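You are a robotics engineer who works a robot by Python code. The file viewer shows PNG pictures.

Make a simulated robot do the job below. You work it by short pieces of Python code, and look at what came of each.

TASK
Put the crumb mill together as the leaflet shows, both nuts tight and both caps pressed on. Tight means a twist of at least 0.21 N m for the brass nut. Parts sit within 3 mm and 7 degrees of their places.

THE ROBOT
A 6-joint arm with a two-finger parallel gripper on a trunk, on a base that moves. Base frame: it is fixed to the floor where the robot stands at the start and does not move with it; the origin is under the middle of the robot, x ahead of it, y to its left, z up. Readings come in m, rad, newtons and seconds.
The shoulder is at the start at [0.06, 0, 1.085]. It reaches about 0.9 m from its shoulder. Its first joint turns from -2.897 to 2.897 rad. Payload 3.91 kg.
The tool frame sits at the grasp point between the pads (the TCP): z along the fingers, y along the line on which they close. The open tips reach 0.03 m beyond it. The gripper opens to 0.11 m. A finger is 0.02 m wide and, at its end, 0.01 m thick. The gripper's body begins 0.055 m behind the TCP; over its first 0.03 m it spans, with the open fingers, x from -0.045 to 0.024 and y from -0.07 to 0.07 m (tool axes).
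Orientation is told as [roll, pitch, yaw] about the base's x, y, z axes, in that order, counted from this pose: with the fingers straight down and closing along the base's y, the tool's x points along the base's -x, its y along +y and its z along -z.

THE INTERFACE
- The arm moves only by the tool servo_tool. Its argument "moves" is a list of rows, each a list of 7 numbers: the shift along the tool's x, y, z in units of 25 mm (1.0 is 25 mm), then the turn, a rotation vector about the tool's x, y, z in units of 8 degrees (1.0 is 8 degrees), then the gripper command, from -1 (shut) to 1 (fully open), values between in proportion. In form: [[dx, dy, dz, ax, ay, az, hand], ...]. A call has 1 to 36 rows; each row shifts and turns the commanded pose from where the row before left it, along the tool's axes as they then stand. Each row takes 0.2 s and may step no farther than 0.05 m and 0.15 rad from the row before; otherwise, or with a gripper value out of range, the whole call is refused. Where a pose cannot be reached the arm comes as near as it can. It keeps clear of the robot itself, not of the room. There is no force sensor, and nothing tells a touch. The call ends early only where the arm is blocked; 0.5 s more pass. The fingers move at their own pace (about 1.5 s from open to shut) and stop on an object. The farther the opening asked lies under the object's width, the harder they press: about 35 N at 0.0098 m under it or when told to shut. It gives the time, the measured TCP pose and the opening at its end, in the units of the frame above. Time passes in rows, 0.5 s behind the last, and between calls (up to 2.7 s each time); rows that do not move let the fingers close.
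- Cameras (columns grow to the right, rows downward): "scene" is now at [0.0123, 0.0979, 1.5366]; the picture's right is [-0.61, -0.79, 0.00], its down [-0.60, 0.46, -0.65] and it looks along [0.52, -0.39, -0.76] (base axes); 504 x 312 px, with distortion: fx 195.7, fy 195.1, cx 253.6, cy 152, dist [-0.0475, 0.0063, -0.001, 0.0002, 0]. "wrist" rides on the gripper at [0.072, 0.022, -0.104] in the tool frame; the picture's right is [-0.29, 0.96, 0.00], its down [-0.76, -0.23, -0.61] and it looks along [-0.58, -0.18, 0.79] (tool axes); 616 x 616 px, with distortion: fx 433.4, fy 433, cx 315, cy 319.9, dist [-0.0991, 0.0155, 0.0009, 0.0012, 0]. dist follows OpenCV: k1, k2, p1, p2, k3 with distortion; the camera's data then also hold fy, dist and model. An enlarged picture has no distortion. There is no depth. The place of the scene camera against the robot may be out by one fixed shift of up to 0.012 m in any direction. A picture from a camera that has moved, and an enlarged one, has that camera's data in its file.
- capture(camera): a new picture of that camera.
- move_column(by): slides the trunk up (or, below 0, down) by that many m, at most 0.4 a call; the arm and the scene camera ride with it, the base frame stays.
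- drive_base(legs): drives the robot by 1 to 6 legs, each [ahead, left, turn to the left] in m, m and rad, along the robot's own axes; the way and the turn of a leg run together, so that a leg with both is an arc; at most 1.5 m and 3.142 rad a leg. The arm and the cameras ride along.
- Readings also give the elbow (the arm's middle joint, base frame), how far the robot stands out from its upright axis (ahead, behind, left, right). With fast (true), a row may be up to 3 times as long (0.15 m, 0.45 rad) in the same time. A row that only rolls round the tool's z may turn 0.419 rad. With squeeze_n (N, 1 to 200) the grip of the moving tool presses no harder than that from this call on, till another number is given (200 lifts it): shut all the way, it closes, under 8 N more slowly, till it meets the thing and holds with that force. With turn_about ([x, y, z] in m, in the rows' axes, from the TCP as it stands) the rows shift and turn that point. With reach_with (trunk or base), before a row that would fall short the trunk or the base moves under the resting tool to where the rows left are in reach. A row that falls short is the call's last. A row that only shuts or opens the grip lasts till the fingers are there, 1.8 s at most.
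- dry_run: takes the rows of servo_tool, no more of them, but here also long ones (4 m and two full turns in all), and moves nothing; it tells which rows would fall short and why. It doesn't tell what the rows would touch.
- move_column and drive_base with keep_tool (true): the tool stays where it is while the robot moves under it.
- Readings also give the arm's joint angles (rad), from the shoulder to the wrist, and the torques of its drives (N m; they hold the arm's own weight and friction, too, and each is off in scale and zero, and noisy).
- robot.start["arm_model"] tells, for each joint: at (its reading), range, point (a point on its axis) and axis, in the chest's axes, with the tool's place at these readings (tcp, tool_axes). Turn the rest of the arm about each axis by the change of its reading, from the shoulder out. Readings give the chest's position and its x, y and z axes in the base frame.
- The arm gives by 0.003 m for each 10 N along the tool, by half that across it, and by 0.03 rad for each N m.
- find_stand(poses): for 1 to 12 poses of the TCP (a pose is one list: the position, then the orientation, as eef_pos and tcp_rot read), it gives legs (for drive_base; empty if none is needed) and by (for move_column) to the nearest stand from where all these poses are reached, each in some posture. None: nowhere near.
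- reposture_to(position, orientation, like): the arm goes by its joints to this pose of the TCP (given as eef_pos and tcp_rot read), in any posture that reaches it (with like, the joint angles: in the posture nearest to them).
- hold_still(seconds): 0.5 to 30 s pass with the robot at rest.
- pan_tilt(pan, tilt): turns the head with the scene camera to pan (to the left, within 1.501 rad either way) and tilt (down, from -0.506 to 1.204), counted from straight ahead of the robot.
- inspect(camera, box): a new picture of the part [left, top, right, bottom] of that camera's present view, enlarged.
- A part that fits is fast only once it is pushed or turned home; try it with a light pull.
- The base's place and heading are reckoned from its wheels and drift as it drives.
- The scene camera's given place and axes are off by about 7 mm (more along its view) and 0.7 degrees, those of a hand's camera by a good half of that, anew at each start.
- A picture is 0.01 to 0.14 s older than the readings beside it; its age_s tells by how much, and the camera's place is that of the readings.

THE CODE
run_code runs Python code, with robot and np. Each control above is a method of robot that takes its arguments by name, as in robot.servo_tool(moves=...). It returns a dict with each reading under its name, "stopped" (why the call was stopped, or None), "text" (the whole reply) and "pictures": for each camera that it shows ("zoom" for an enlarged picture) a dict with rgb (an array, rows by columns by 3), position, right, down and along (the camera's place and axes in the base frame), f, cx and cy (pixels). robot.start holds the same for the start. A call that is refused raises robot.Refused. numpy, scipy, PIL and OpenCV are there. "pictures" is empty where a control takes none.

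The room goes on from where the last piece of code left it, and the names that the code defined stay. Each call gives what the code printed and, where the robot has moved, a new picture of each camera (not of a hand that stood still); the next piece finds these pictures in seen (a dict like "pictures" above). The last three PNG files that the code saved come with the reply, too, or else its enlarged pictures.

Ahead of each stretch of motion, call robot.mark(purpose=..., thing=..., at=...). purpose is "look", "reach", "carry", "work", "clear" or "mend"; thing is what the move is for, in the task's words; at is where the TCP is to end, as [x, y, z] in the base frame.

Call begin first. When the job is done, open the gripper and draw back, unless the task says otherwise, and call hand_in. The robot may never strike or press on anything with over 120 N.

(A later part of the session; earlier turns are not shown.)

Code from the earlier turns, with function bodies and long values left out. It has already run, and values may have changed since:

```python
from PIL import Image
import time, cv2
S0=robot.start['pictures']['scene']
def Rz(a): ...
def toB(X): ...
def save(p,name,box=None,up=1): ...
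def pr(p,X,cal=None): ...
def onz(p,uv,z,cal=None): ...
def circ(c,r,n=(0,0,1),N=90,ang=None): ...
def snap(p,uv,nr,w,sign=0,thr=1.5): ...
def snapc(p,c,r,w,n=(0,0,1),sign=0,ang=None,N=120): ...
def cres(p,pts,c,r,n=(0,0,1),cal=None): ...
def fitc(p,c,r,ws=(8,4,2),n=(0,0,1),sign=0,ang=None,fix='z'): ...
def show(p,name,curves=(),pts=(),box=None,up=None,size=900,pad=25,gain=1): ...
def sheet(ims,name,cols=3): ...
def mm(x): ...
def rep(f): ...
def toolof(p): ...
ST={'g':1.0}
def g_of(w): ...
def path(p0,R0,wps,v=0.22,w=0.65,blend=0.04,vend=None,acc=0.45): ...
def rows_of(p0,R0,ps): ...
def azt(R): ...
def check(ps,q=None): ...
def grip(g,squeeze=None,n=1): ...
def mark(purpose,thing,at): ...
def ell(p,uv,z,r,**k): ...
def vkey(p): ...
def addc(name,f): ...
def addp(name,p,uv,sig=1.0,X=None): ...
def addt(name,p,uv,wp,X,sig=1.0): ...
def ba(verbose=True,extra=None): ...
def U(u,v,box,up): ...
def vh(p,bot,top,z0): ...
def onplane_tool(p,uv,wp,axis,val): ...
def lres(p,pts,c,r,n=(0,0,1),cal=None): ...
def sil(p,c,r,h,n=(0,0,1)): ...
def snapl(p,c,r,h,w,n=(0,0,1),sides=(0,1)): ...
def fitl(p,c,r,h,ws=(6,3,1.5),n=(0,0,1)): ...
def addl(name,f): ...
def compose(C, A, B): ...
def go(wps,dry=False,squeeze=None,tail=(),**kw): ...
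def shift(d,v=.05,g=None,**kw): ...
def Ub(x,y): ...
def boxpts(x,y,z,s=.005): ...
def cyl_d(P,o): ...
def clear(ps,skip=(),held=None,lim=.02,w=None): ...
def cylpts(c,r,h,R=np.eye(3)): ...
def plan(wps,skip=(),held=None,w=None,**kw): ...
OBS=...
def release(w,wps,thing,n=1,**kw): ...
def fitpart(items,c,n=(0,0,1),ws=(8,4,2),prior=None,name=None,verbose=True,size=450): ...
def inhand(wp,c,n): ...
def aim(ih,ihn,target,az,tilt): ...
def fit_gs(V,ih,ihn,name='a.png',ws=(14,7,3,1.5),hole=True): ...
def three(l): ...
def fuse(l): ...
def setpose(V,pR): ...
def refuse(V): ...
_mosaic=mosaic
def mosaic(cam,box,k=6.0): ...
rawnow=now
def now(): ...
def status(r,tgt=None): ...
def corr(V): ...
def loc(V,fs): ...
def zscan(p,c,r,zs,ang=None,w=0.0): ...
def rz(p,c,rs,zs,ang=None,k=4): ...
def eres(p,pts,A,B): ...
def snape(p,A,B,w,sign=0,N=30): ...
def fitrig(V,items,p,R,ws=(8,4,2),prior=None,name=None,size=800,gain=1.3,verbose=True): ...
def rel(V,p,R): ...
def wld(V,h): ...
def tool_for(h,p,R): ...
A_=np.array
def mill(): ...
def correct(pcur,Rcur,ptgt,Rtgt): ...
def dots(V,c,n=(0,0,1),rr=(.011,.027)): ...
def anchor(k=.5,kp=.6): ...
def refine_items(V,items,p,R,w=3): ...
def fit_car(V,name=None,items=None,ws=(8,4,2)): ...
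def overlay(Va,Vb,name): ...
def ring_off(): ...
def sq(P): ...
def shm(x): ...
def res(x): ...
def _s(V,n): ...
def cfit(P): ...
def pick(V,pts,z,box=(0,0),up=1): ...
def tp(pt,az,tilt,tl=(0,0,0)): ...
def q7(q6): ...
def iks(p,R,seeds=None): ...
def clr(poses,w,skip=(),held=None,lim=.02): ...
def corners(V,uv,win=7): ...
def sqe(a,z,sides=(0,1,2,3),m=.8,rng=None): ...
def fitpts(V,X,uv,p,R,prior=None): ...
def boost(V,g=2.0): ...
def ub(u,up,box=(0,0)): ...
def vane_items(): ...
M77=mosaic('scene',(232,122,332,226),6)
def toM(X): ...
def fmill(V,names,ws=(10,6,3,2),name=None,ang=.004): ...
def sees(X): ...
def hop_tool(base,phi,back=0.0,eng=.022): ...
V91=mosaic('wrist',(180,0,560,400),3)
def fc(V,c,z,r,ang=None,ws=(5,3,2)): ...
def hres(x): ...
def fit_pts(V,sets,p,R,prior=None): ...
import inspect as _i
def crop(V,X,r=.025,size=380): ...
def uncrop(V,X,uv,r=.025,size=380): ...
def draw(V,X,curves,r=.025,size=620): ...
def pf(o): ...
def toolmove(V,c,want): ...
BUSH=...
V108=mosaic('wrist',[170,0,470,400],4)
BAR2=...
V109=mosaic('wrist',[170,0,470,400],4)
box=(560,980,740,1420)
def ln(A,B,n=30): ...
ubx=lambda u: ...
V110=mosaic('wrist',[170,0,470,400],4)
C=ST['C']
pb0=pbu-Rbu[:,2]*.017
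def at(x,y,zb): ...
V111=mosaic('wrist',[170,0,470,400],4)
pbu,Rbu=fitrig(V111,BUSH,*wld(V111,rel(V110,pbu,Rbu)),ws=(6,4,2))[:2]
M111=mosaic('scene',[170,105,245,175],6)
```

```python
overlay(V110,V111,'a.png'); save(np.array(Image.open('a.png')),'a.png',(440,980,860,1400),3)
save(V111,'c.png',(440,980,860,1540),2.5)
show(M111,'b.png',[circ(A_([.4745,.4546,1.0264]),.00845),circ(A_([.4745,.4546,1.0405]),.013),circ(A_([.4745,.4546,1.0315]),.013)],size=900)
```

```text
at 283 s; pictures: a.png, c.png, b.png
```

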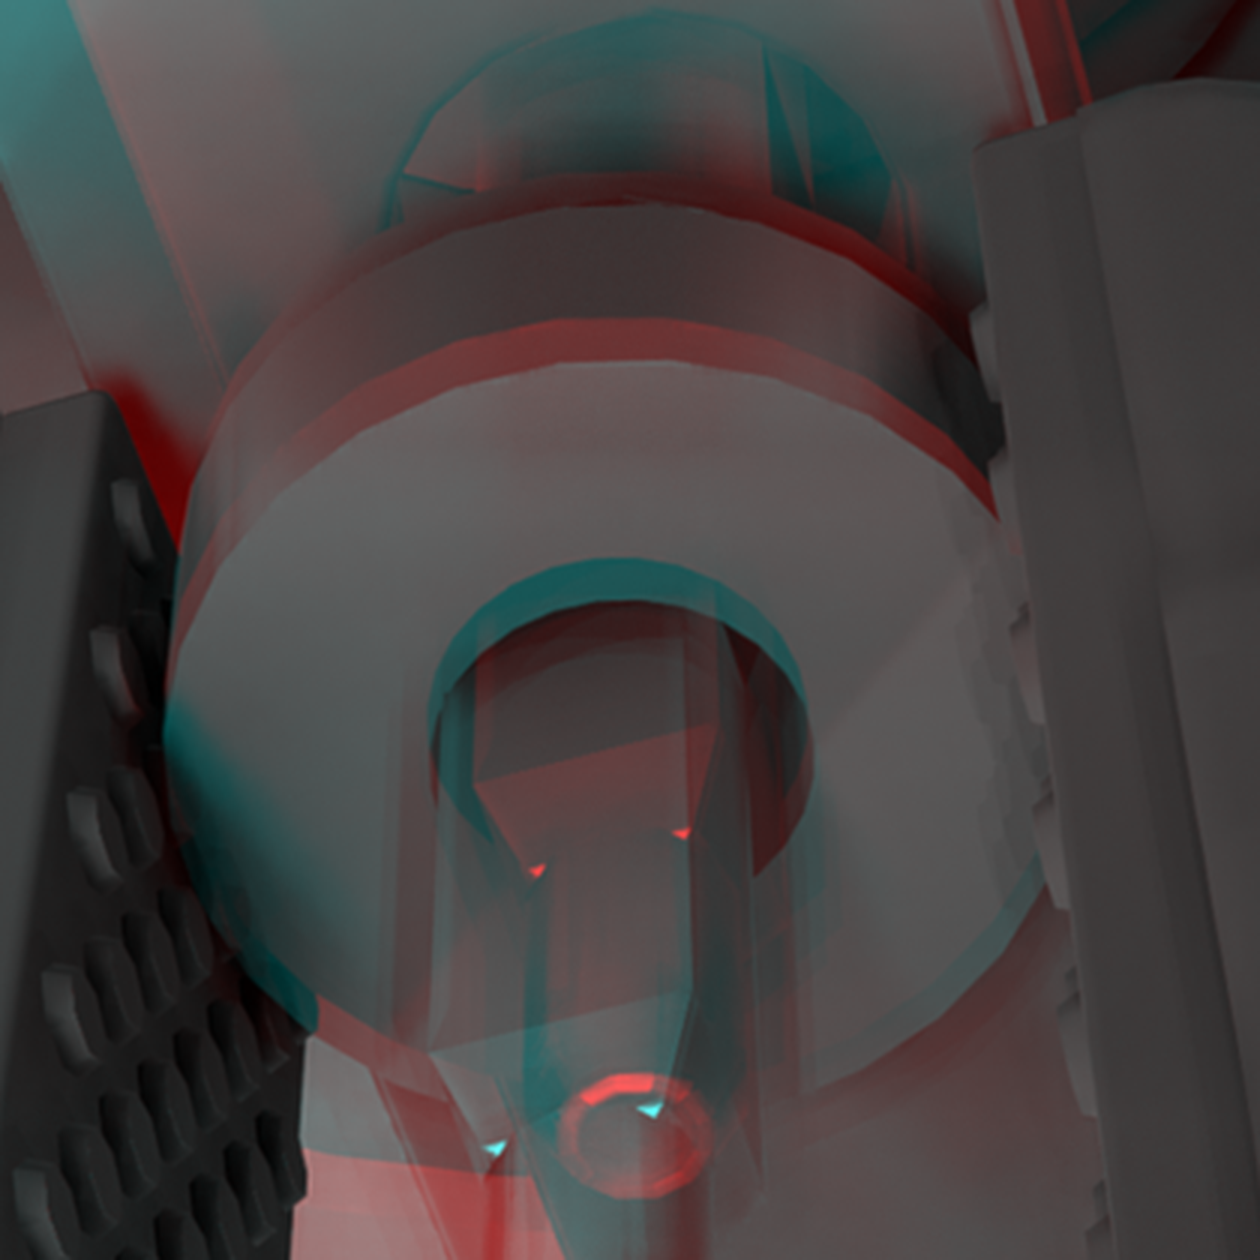

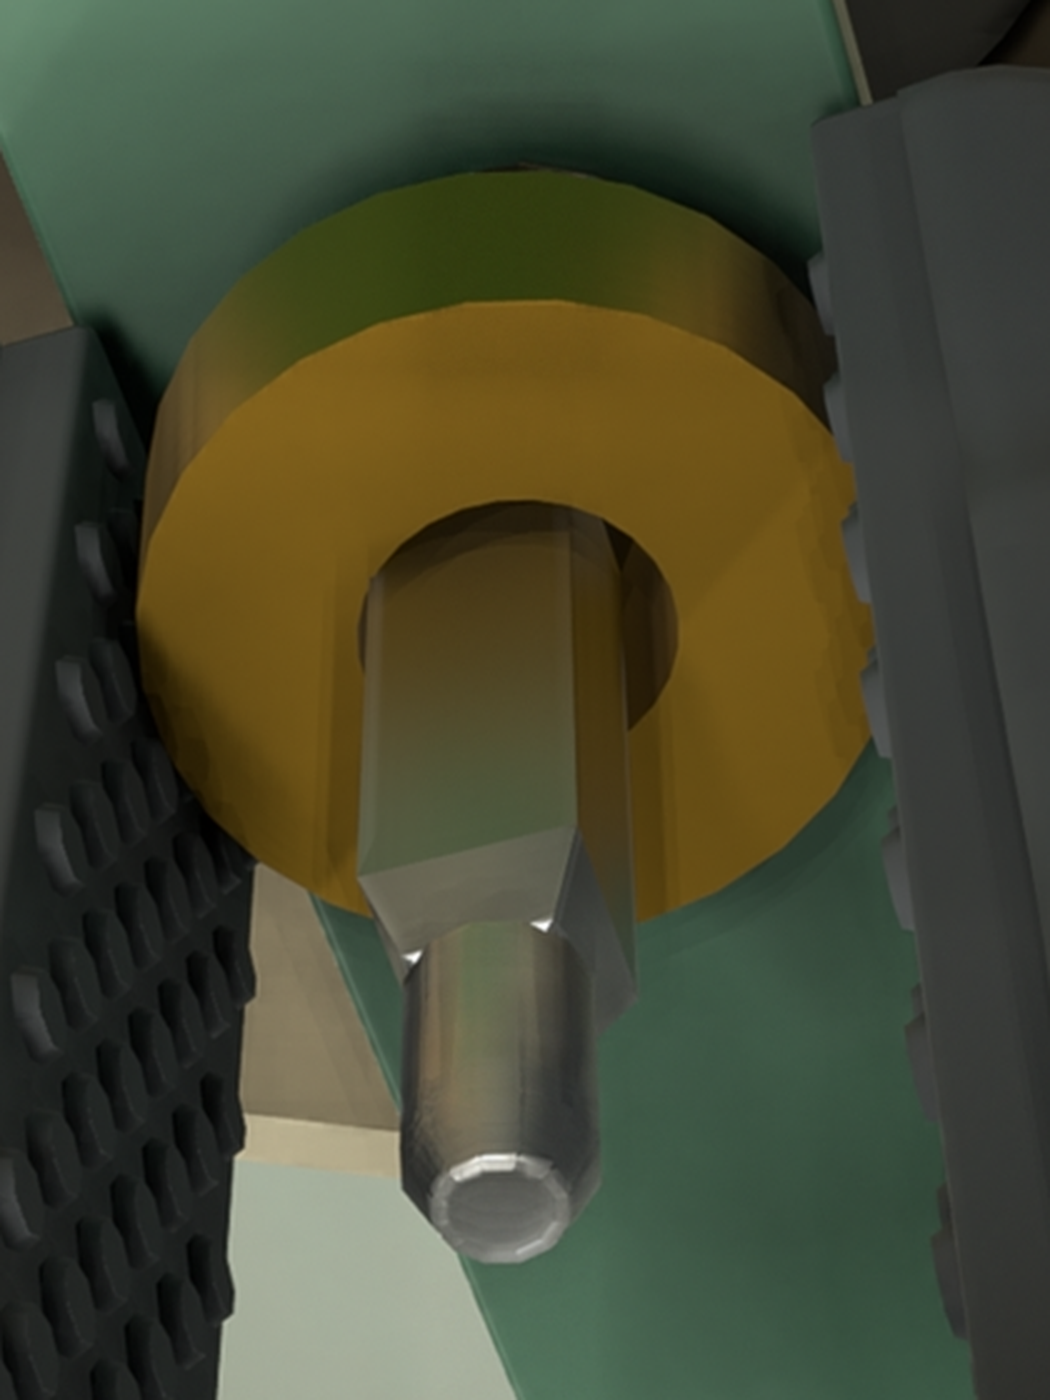

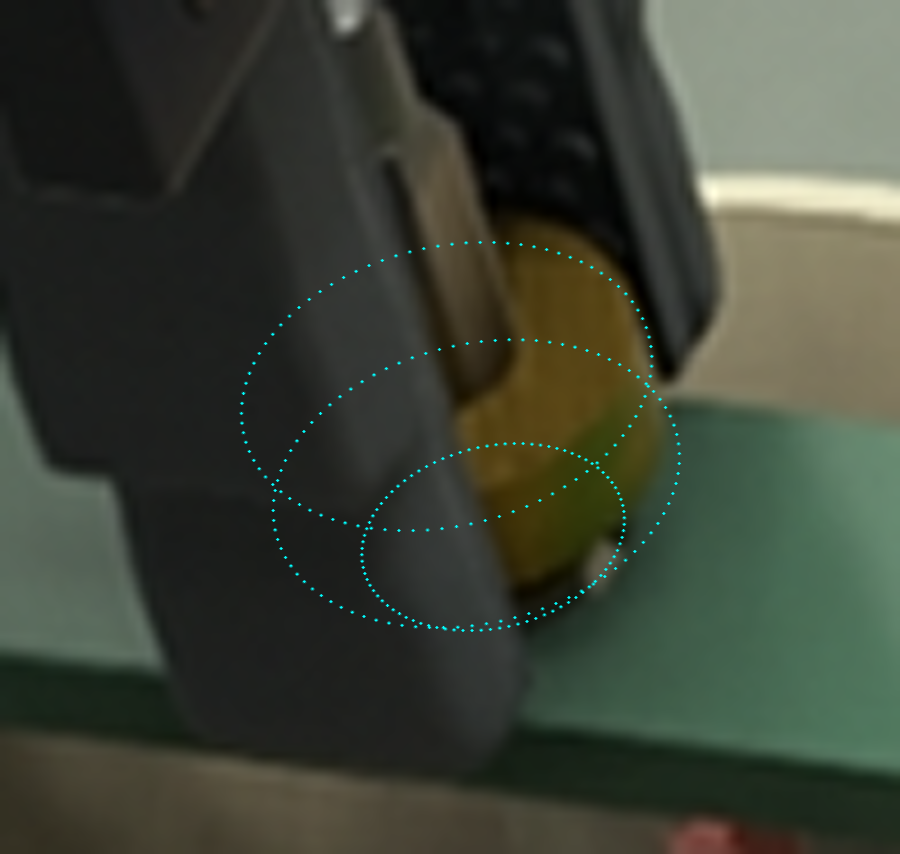

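```python
pbu,Rbu=fitrig(V111,[('c',A_([0,0,0.]),.01293,0,np.r_[np.linspace(210,400,60),np.linspace(110,135,8)]),('c',A_([0,0,0.]),.00547,0,np.linspace(150,320,50)),('c',A_([0,0,-.009]),.01293,0,np.linspace(215,325,30))],A_([.4737,.4548,1.0443]),np.eye(3),ws=(10,6,4,2),name='a.png')[:2]; print('rel',mm(rel(V111,pbu,Rbu)[0]), 'bottom',mm(pbu-Rbu[:,2]*.017))
pb,Rb_=fitrig(V111,BAR2[1:3]+[BAR2[4],('c',A_([-.08,0,-.0003]),.0051,0,np.linspace(100,200,15))],A_([.4738,.4546,1.0262]),Rz(90.65),ws=(8,4,3,2),prior=[.002,.002,.001]+[.005]*3,name='b.png')[:2]
pf(fitc(V111,A_([.4751,.3751,1.0434]),.003,ws=(12,6,3),fix='z'))
pf(fitc(V111,A_([.4751,.4547,.9997]),.0602,ws=(12,6,3),fix='r'))
u=A_([440,980])+(A_([501,1208])+.5)/2.5-.5; print('tip',mm(onz(V111,u,1.073)))
for V in (V108,V109,V110,V111):
    print(mm(fitrig(V,BAR2[1:3]+[BAR2[4],('c',A_([-.08,0,-.0003]),.0051,0,np.linspace(100,200,15))],A_([.4742,.4546,1.0262]),Rz(90.65),ws=(8,4,3,2),prior=[.002,.002,.001]+[.005]*3,verbose=False)[0]))
```

```text
rig [473.61, 454.86, 1043.06] yaw 0.01 lean [-1.21  0.66] [(66, 0.98, 0.1), (50, 1.0, -0.2), (30, 0.93, 0.1)]
rel [0.6, -0.08, 16.8] bottom [473.97, 454.66, 1026.06]
rig [473.52, 454.76, 1026.24] yaw 90.68 lean [ 0.04 -0.05] [(25, 0.88, 0.0), (26, 0.92, 0.1), (9, 1.0, 0.1), (8, 0.75, 0.0)]
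[474.99, 374.9, 1043.4] r 2.99 frac 1.00 rms 0.33
[474.37, 455.14, 999.34] r 60.20 frac 0.67 rms 0.41
tip [474.17, 454.67, 1073.0]
[474.77, 454.44, 1026.76]
[474.39, 454.92, 1026.15]
[473.76, 454.49, 1026.31]
[474.66, 454.04, 1021.95]
at 283 s; pictures: a.png, b.png
```

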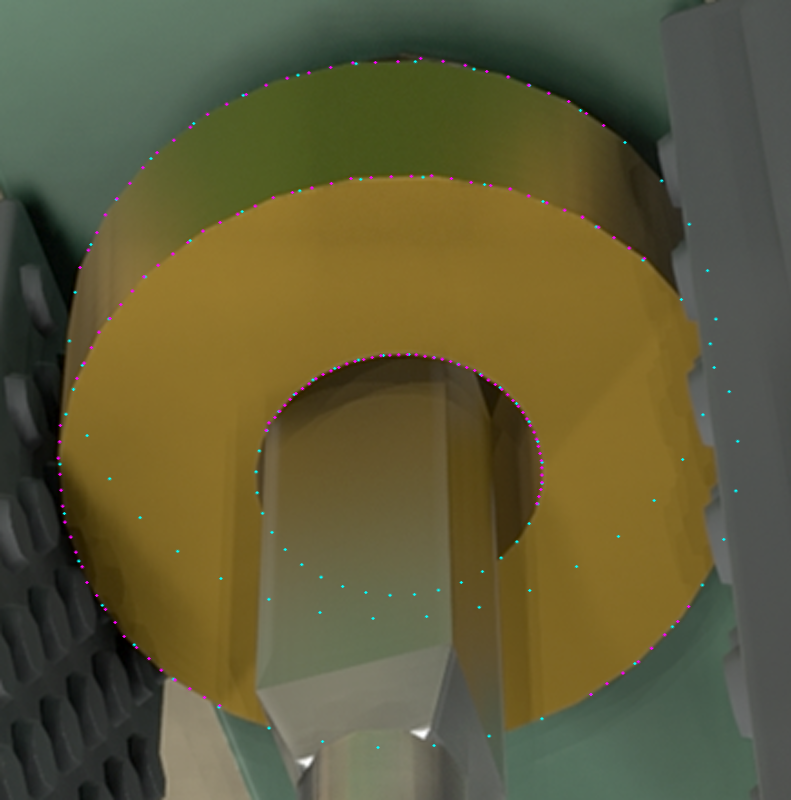

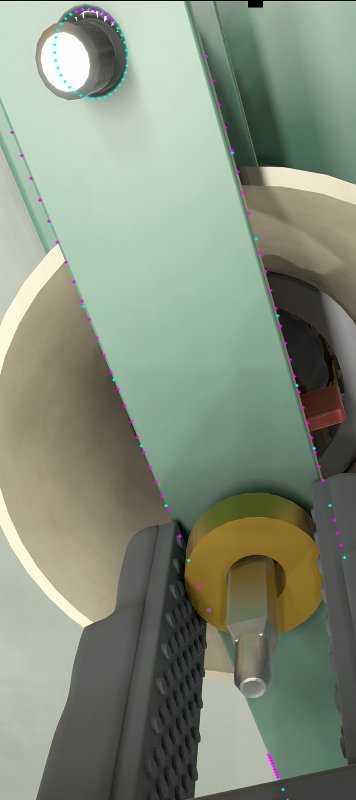

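```python
show(V111,'a.png',[circ(A_([.4735,.4543,1.0262]),.00845,N=200),circ(A_([.4735,.4548,1.0262]),.00845,N=200)],box=(580,1020,720,1080),up=10,gain=2)
show(V110,'b.png',[circ(A_([.47377,.45453,1.0262]),.00845,N=200)],box=(560,960,740,1080),up=8,gain=2)
```

```text
at 283 s; pictures: a.png, b.png
```

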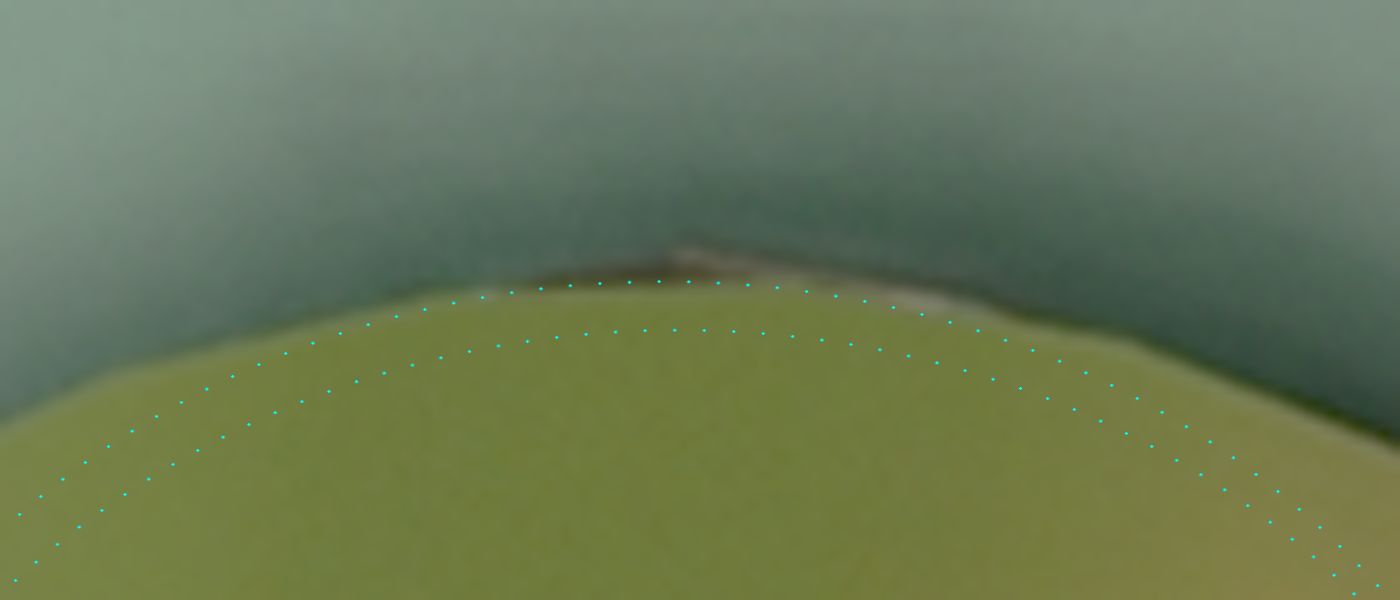

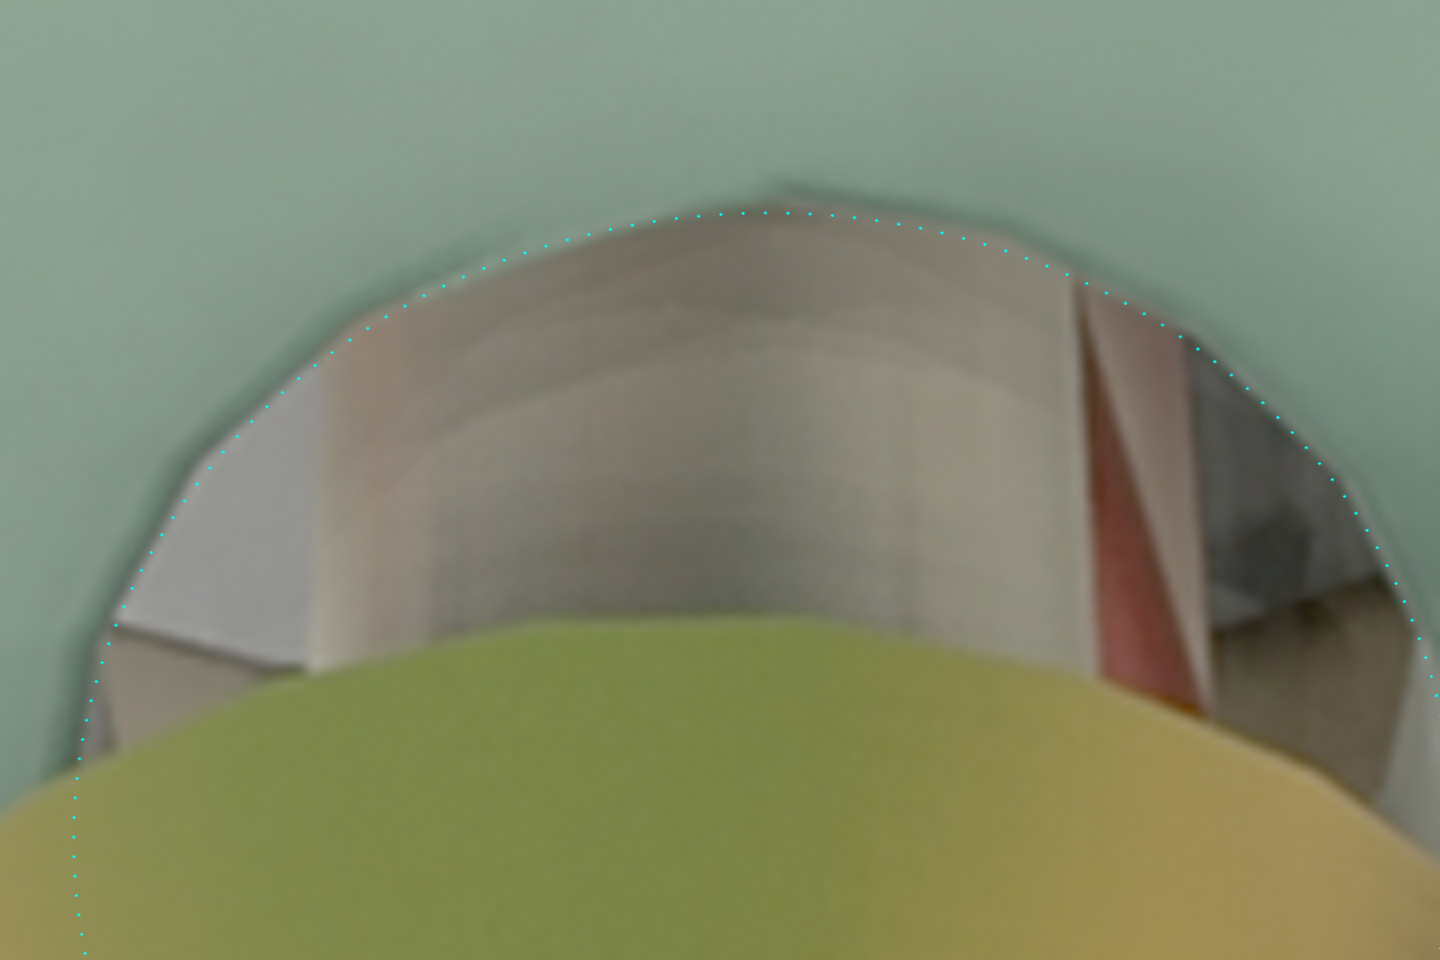

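```python
C=ST['C']
go([(C[0]+[-.0006,-.0005,.0004],C[1],None,.003),(C[0]+[-.0006,-.0005,-.0028],C[1],None,.008)],blend=.0001)
V112=mosaic('wrist',[170,0,470,400],4)
overlay(V111,V112,'a.png'); save(np.array(Image.open('a.png')),'a.png',(440,980,860,1400),3)
BU2=[('c',A_([0,0,0.]),.01293,0,np.r_[np.linspace(210,400,60),np.linspace(110,135,8)]),('c',A_([0,0,0.]),.00547,0,np.linspace(150,320,50)),('c',A_([0,0,-.009]),.01293,0,np.linspace(215,325,30))]
pbu,Rbu=fitrig(V112,BU2,*wld(V112,rel(V111,pbu,Rbu)),ws=(10,6,4,2))[:2]; print('rel',mm(rel(V112,pbu,Rbu)[0]), 'bottom',mm(pbu-Rbu[:,2]*.017))
```

```text
t=284.1 stop=None tcp=[472.46, 454.26, 1057.82] az/tilt/roll=[270.56, -0.03, -0.15] open=25.3 meas-cmd=[-0.69, 0.53, -0.45] [-0.03, -0.09, 0.01]
   q [-0.834, 0.951, 0.7, 0.0, 1.487, -0.747] tau [1.06, -21.25, -9.02, -0.08, 0.3, -0.01] chest z 1.0843
rig [472.59, 453.66, 1041.04] yaw 0.02 lean [-1.24  0.56] [(66, 0.97, 0.1), (50, 1.0, -0.2), (30, 1.0, 0.1)]
rel [0.61, -0.08, 16.78] bottom [472.95, 453.49, 1024.05]
at 284 s; pictures: scene, wrist, a.png
```

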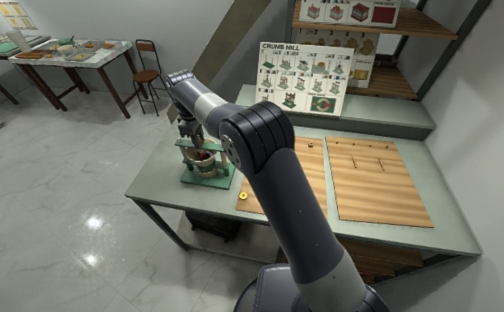

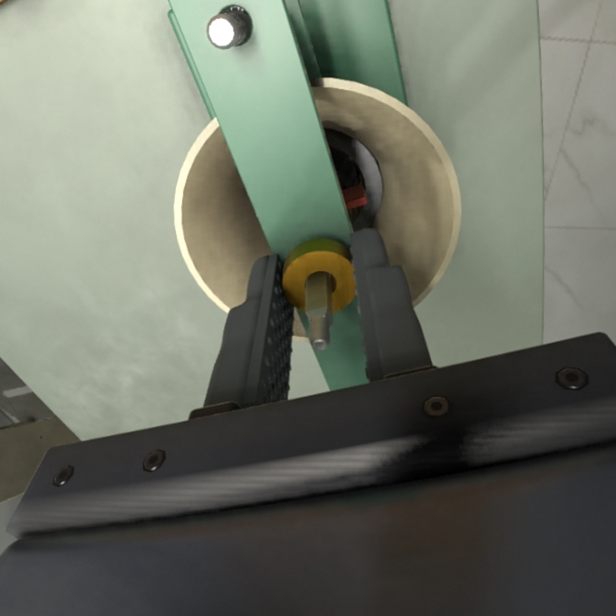

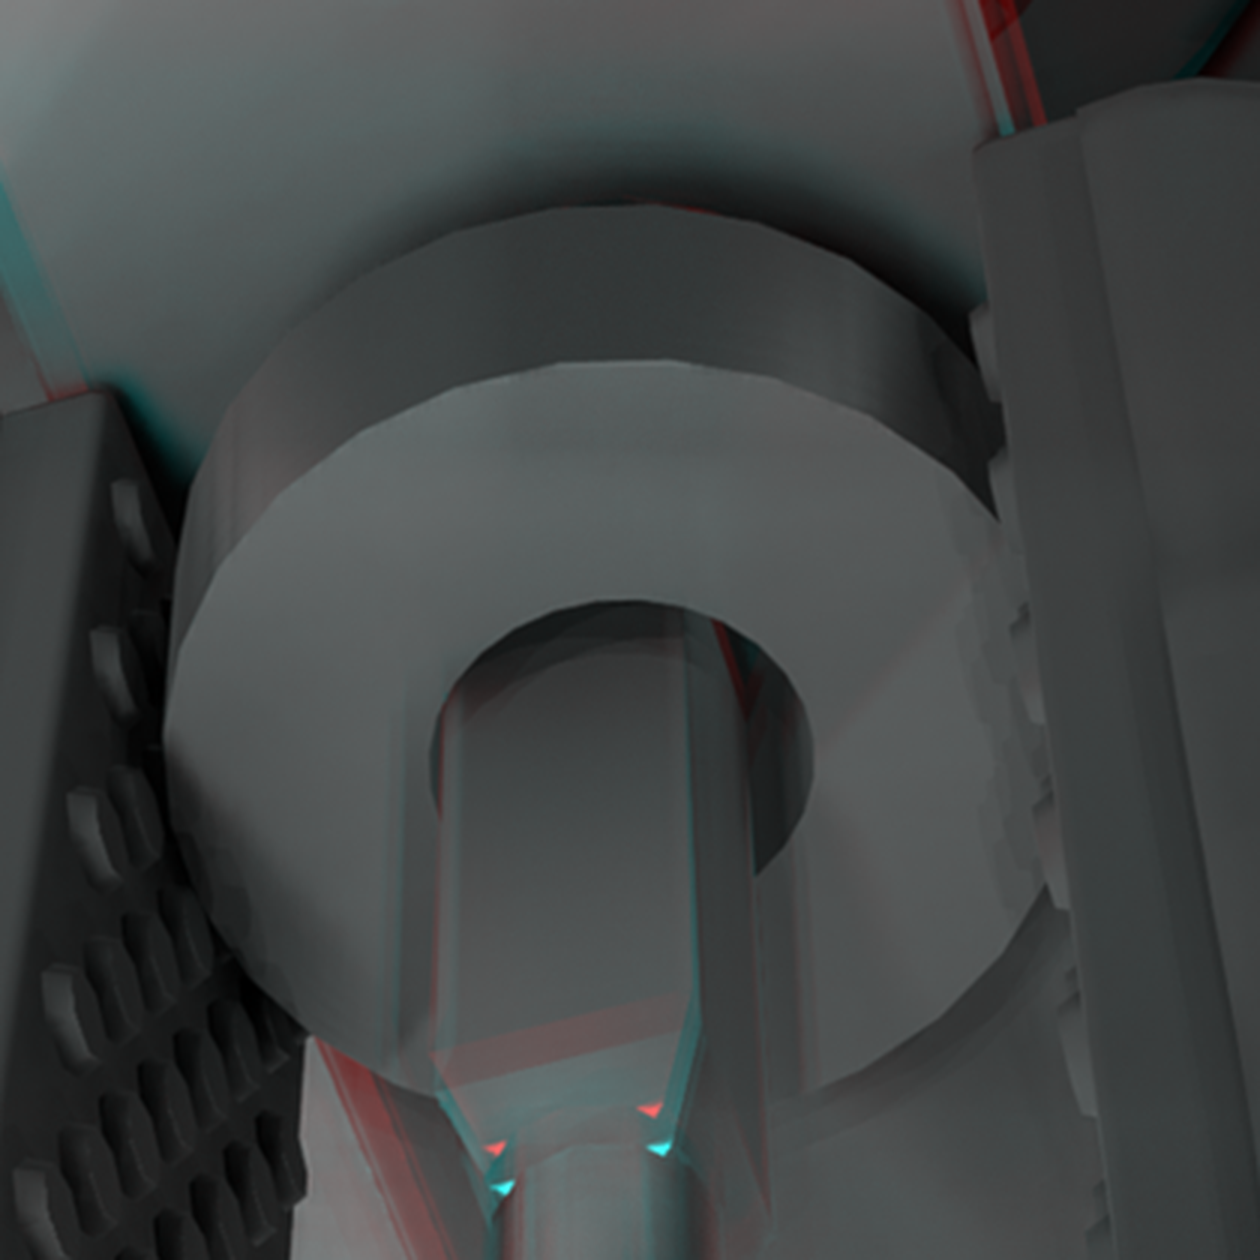

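```python
C=ST['C']; mark('clear','brass bushing',C[0]+[0,0,.002])
go([(C[0]+[.0003,.0002,.002],C[1],g_of(.044),.01)],tail=[g_of(.044)])
V113=mosaic('wrist',[170,0,470,400],4); save(V113,'a.png',(400,960,900,1540),2.5)
pbu,Rbu=fitrig(V113,BU2,A_([.4735,.4543,1.0354]),np.eye(3),ws=(14,8,4,2),name='b.png')[:2]
pf(fitc(V113,A_([.4751,.4547,.9997]),.0602,ws=(12,6,3),fix='r'))
```

```text
t=284.7 stop=None tcp=[472.37, 453.78, 1058.16] az/tilt/roll=[270.58, 0.06, -0.12] open=44.1 meas-cmd=[-1.07, -0.15, -2.12] [-0.12, -0.07, 0.03]
   q [-0.834, 0.951, 0.698, -0.002, 1.492, -0.747] tau [0.68, -21.91, -9.94, -0.02, 0.11, 0.02] chest z 1.0842
rig [473.97, 454.07, 1034.92] yaw -0.00 lean [-0.06 -0.23] [(67, 0.99, 0.0), (50, 1.0, -0.2), (30, 1.0, 0.0)]
[474.47, 454.95, 999.05] r 60.20 frac 0.66 rms 0.41
at 285 s; pictures: scene, wrist, a.png, b.png
```

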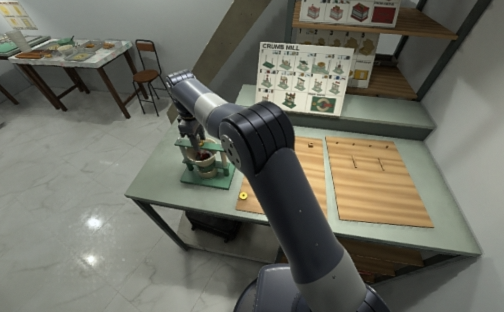

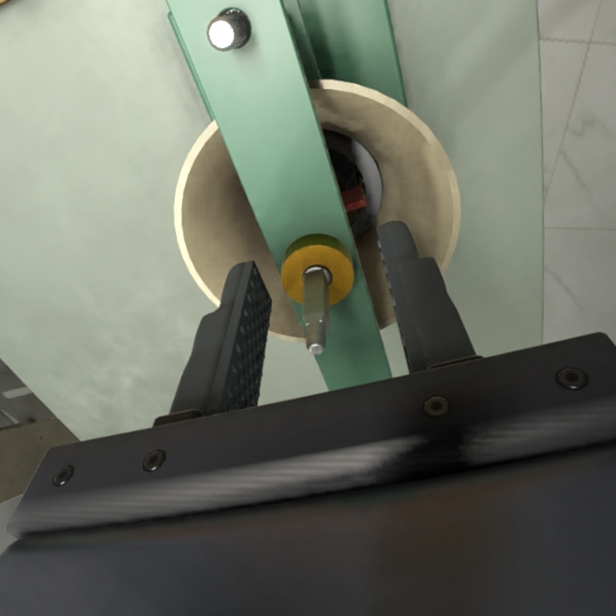

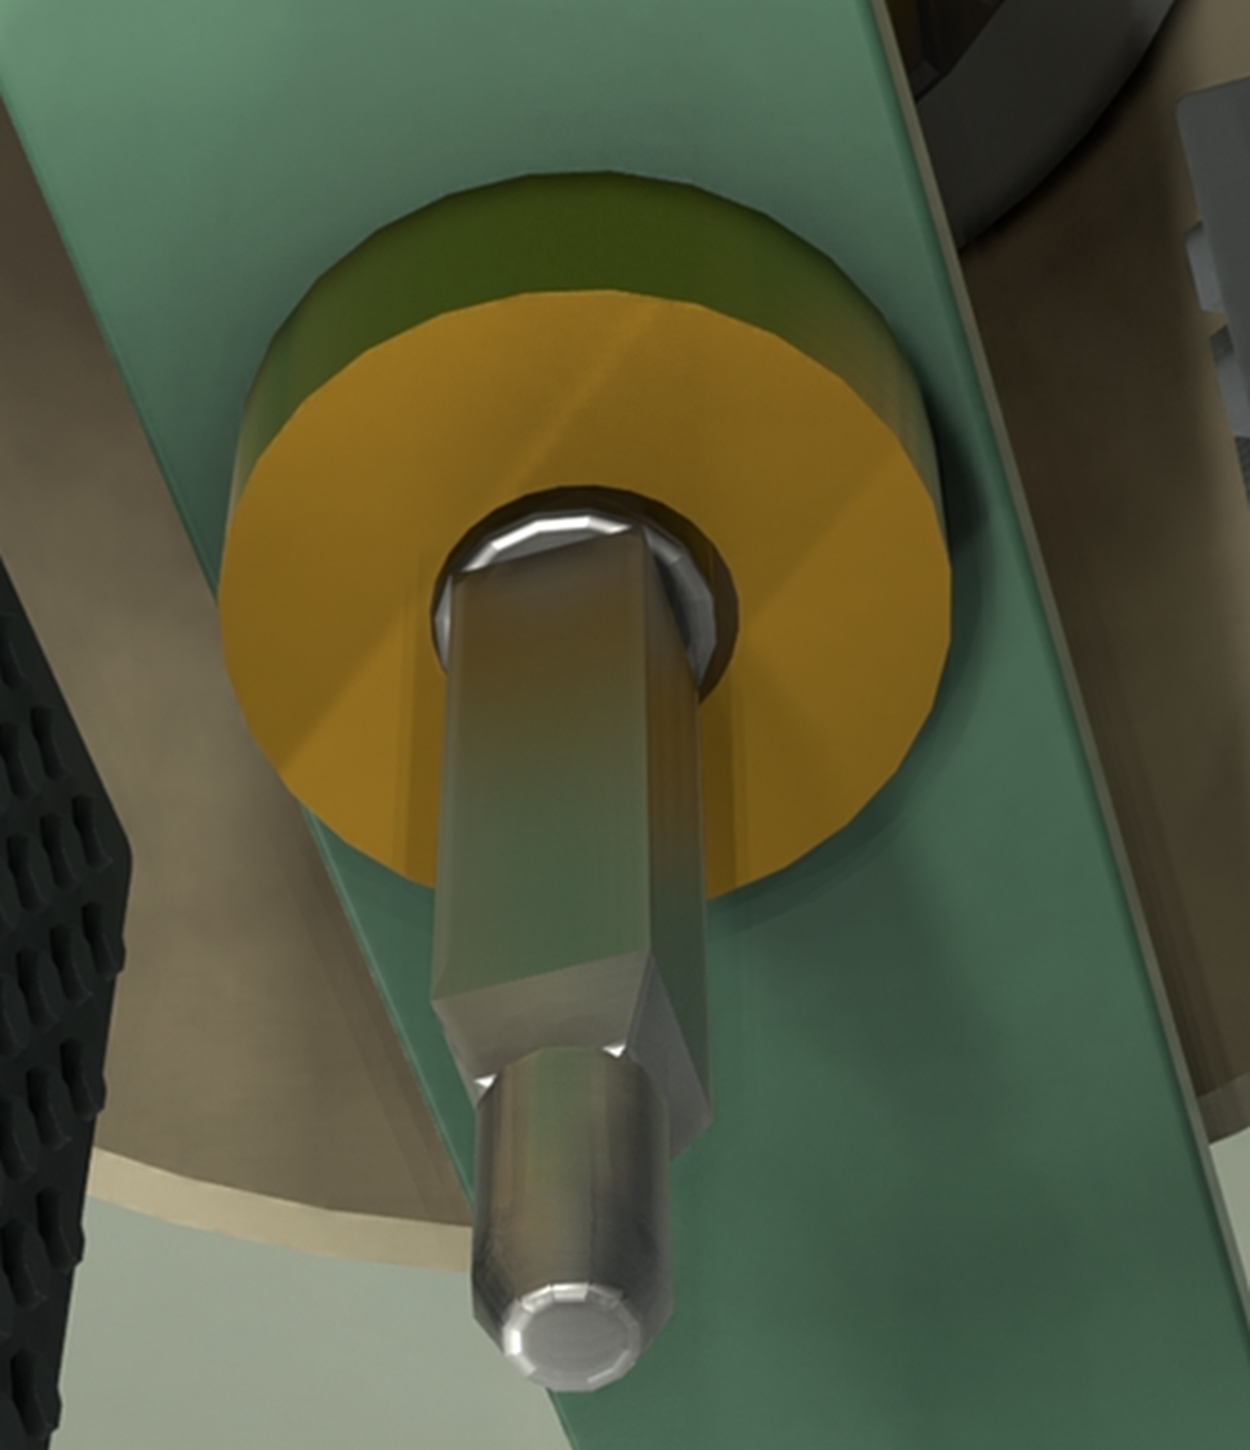

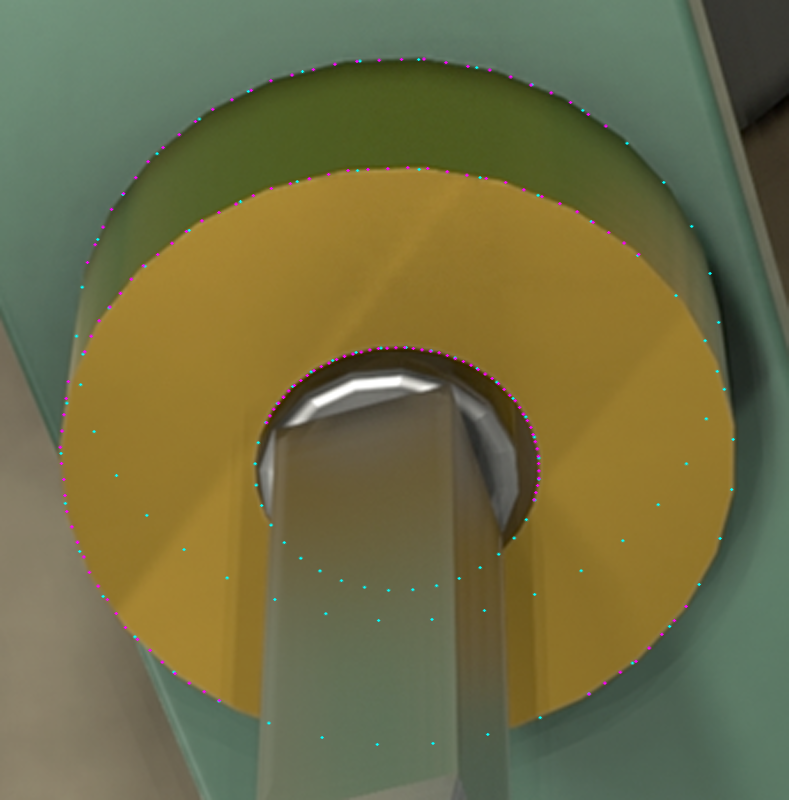

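```python
OBS['bushM']=(.4745,.4545,.013,1.02,1.0356)
r=ST['r']; print({k:v for k,v in r.items() if k not in('pictures','text')})
print(toB(A_([0,0,0.])),toB(A_([1,0,0.]))-toB(A_([0,0,0.])))
import dis
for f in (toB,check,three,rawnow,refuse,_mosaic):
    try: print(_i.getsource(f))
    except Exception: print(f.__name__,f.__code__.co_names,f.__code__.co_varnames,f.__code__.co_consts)
S=mosaic('scene',[100,170,420,312],4); save(S,'a.png',up=1.3)
```

```text
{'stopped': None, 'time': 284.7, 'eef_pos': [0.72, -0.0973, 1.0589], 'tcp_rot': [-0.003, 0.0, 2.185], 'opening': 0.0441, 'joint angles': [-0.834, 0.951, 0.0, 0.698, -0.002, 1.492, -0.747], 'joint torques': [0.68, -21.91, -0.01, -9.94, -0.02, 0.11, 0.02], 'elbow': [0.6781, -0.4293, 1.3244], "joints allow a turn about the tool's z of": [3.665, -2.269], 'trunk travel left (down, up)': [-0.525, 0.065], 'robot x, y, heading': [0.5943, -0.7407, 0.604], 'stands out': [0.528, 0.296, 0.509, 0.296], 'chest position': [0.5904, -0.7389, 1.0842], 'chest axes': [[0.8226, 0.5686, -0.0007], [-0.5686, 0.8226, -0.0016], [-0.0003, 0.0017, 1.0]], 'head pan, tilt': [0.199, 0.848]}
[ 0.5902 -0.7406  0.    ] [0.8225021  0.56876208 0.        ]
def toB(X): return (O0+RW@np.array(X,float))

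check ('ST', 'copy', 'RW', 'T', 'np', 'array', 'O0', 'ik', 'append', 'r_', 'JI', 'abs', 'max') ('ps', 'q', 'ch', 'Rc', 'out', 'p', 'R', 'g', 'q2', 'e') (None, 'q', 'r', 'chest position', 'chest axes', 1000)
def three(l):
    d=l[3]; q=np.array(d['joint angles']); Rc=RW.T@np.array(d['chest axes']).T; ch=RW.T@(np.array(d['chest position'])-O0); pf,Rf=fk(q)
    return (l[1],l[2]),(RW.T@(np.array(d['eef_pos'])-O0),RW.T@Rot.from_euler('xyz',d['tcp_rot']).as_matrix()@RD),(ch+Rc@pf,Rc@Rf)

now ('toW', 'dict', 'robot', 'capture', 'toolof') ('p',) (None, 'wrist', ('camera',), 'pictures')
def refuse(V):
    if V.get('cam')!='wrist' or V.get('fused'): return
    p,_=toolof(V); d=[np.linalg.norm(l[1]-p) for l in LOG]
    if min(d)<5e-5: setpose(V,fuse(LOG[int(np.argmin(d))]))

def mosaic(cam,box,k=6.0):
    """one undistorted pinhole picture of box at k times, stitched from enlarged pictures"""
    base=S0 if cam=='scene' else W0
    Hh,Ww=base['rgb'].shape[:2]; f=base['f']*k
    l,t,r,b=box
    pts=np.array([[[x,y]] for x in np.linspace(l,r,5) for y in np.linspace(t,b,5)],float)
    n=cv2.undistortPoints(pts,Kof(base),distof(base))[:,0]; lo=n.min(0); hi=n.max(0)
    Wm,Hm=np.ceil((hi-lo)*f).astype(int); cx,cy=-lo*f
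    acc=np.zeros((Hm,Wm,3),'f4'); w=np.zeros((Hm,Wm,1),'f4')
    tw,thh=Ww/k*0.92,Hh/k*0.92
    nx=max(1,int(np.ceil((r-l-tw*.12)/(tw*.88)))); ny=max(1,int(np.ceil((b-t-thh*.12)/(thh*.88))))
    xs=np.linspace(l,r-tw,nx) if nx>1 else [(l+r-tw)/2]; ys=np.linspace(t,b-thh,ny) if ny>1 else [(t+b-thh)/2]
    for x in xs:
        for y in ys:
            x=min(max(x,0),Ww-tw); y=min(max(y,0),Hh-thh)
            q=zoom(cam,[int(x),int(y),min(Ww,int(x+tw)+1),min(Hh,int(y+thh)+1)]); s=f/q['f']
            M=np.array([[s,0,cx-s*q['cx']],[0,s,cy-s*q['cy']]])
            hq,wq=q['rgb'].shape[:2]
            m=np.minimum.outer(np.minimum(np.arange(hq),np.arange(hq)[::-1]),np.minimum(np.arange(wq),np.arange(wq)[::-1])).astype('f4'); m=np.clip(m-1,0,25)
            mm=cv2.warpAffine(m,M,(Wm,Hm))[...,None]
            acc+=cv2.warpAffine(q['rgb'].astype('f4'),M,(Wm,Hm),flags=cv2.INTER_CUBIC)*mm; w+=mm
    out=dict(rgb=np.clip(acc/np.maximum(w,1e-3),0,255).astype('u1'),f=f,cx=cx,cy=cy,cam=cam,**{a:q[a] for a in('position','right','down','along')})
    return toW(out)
at 285 s; pictures: a.png
```

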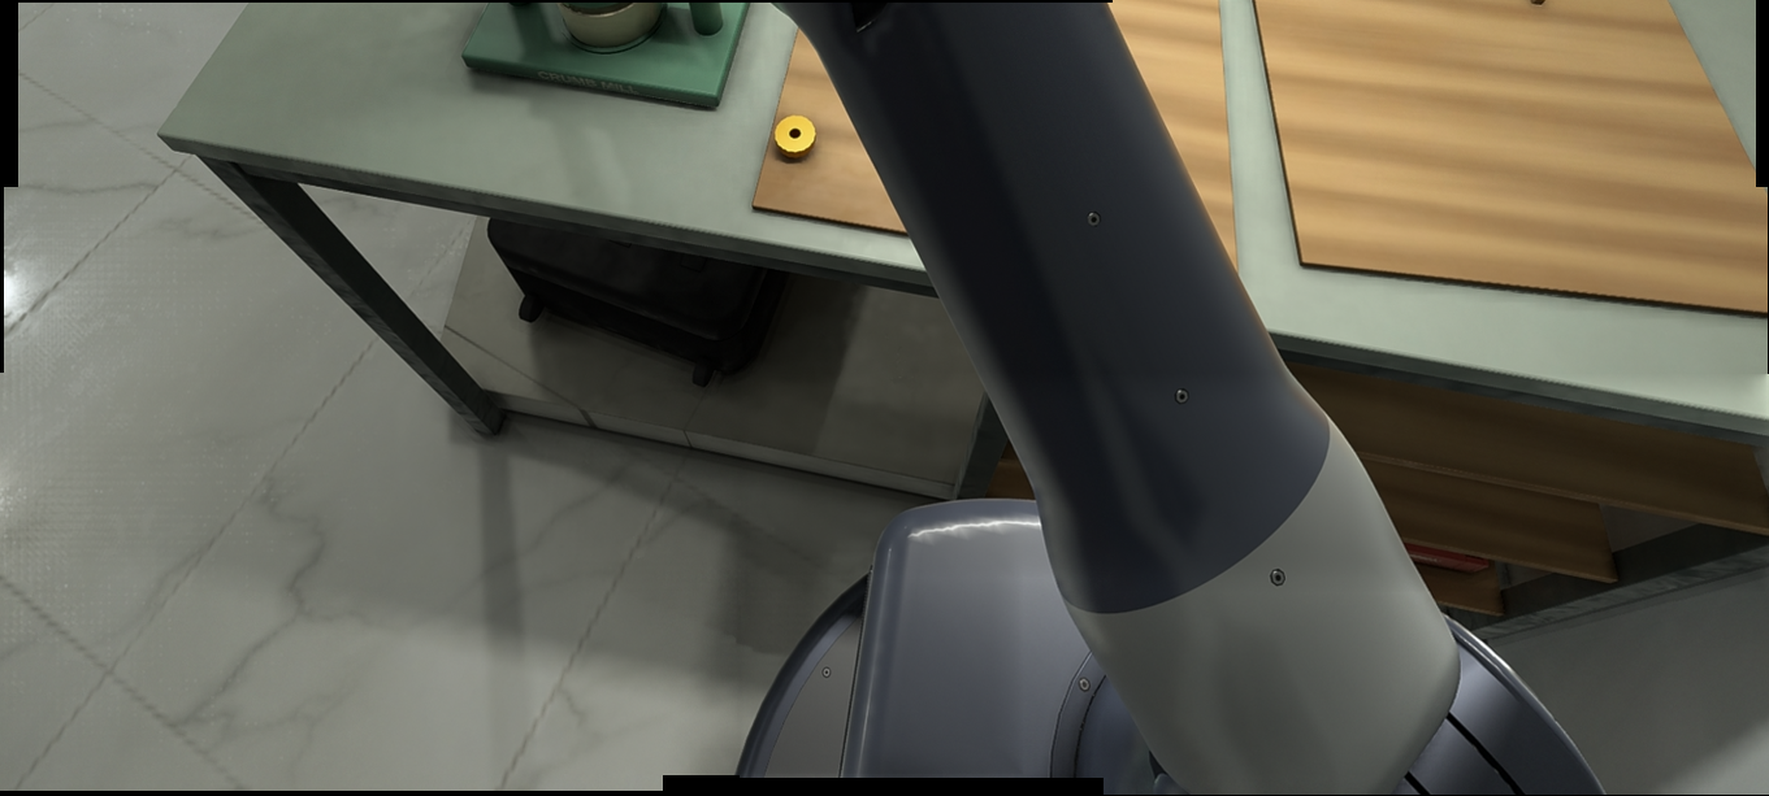

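```python
for n,u,z in [('leg foot',(497,437),0),('line L',(505,413),0),('line R',(950,498),0),('post',(975,497),0),('table corner',(158,135),.84),('table edge',(920,272),.84),('table edge R',(1760,420),.84),('suitcase wheel',(703,385),0),('stair',(1500,612),.2),('stair',(1500,612),0),('stringer',(1480,645),0),('base rim',(868,572),.3),('base rim',(1450,615),.3)]:
    print(n,mm(onz(S,A_(u)/1.3,z)))
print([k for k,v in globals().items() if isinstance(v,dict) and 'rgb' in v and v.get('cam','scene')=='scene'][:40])
save(robot.start['pictures']['scene'] if 'pictures' in robot.start else S0,'a.png',up=3)
```

```text
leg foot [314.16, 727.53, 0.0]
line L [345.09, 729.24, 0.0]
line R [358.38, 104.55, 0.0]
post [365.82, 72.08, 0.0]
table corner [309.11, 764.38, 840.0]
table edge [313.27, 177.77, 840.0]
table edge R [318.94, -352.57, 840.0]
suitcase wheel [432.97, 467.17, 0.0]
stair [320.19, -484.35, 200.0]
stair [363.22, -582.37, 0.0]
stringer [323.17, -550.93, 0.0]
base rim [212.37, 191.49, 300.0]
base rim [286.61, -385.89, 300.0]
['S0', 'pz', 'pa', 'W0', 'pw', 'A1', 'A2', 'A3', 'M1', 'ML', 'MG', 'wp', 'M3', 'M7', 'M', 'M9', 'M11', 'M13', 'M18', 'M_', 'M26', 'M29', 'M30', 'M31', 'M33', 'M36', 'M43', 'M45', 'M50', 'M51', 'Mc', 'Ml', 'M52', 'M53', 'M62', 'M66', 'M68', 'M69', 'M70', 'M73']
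at 285 s; pictures: a.png
```

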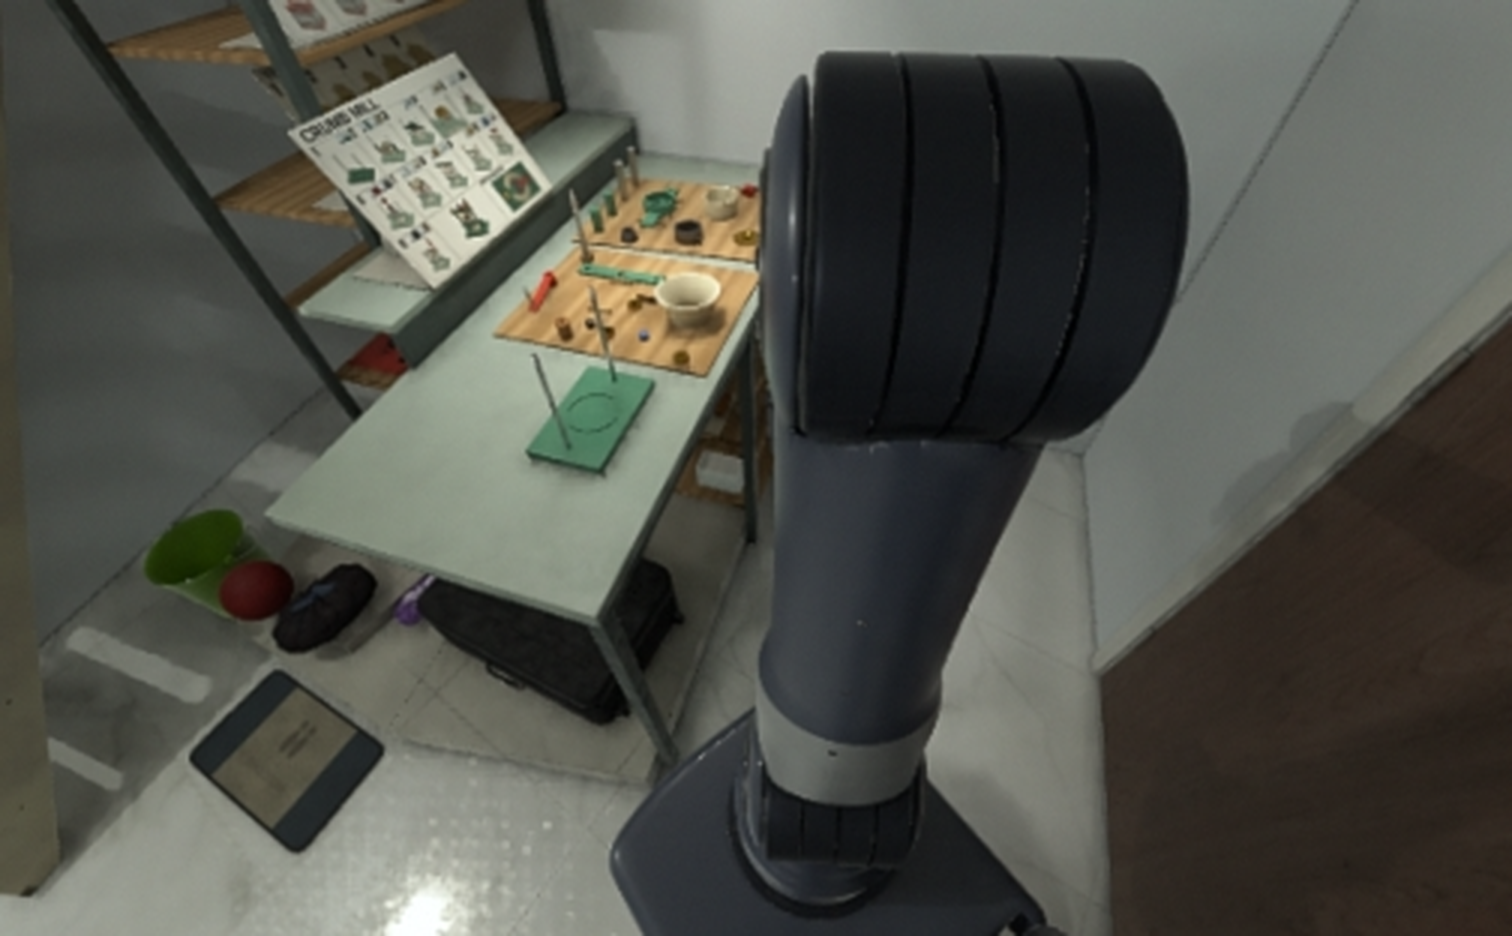

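```python
def ortho(V,c,half,z,res=.0002):
    n=int(2*half/res); xs=c[0]+half-np.arange(n)*res; ys=c[1]+half-np.arange(n)*res
    X=np.stack([np.repeat(xs,n),np.tile(ys,n),np.full(n*n,z)],1); u=pr(V,X).astype('f4').reshape(n,n,2)
    return cv2.remap(V['rgb'],u[...,0],u[...,1],cv2.INTER_CUBIC)
M113=M77
a=ortho(M77,(.54,.16),.07,.853); b=ortho(V91,(.54,.16),.07,.853)
S2=mosaic('scene',[255,140,330,200],6)
Image.fromarray(np.hstack([a,b])).save('a.png')
print(sees([.52,.13,.853]))
```

```text
[('M1', 'scene', [30.78, 170.57, 1538.0]), ('M11', 'scene', [32.26, 171.13, 1537.9]), ('M18', 'scene', [32.39, 170.79, 1537.9]), ('S2', 'scene', [31.57, 172.94, 1537.7]), ('S', 'scene', [31.57, 172.94, 1537.7]), ('M77', 'scene', [32.47, 170.74, 1537.9]), ('V91', 'wrist', [435.73, 24.8, 1040.04]), ('M91h', 'scene', [31.85, 171.41, 1537.9]), ('V92', 'wrist', [424.82, 37.62, 1014.52]), ('V93', 'wrist', [424.83, 38.57, 1014.27]), ('M99', 'scene', [32.4, 171.51, 1537.9]), ('M113', 'scene', [32.47, 170.74, 1537.9])]
at 285 s; pictures: a.png
```

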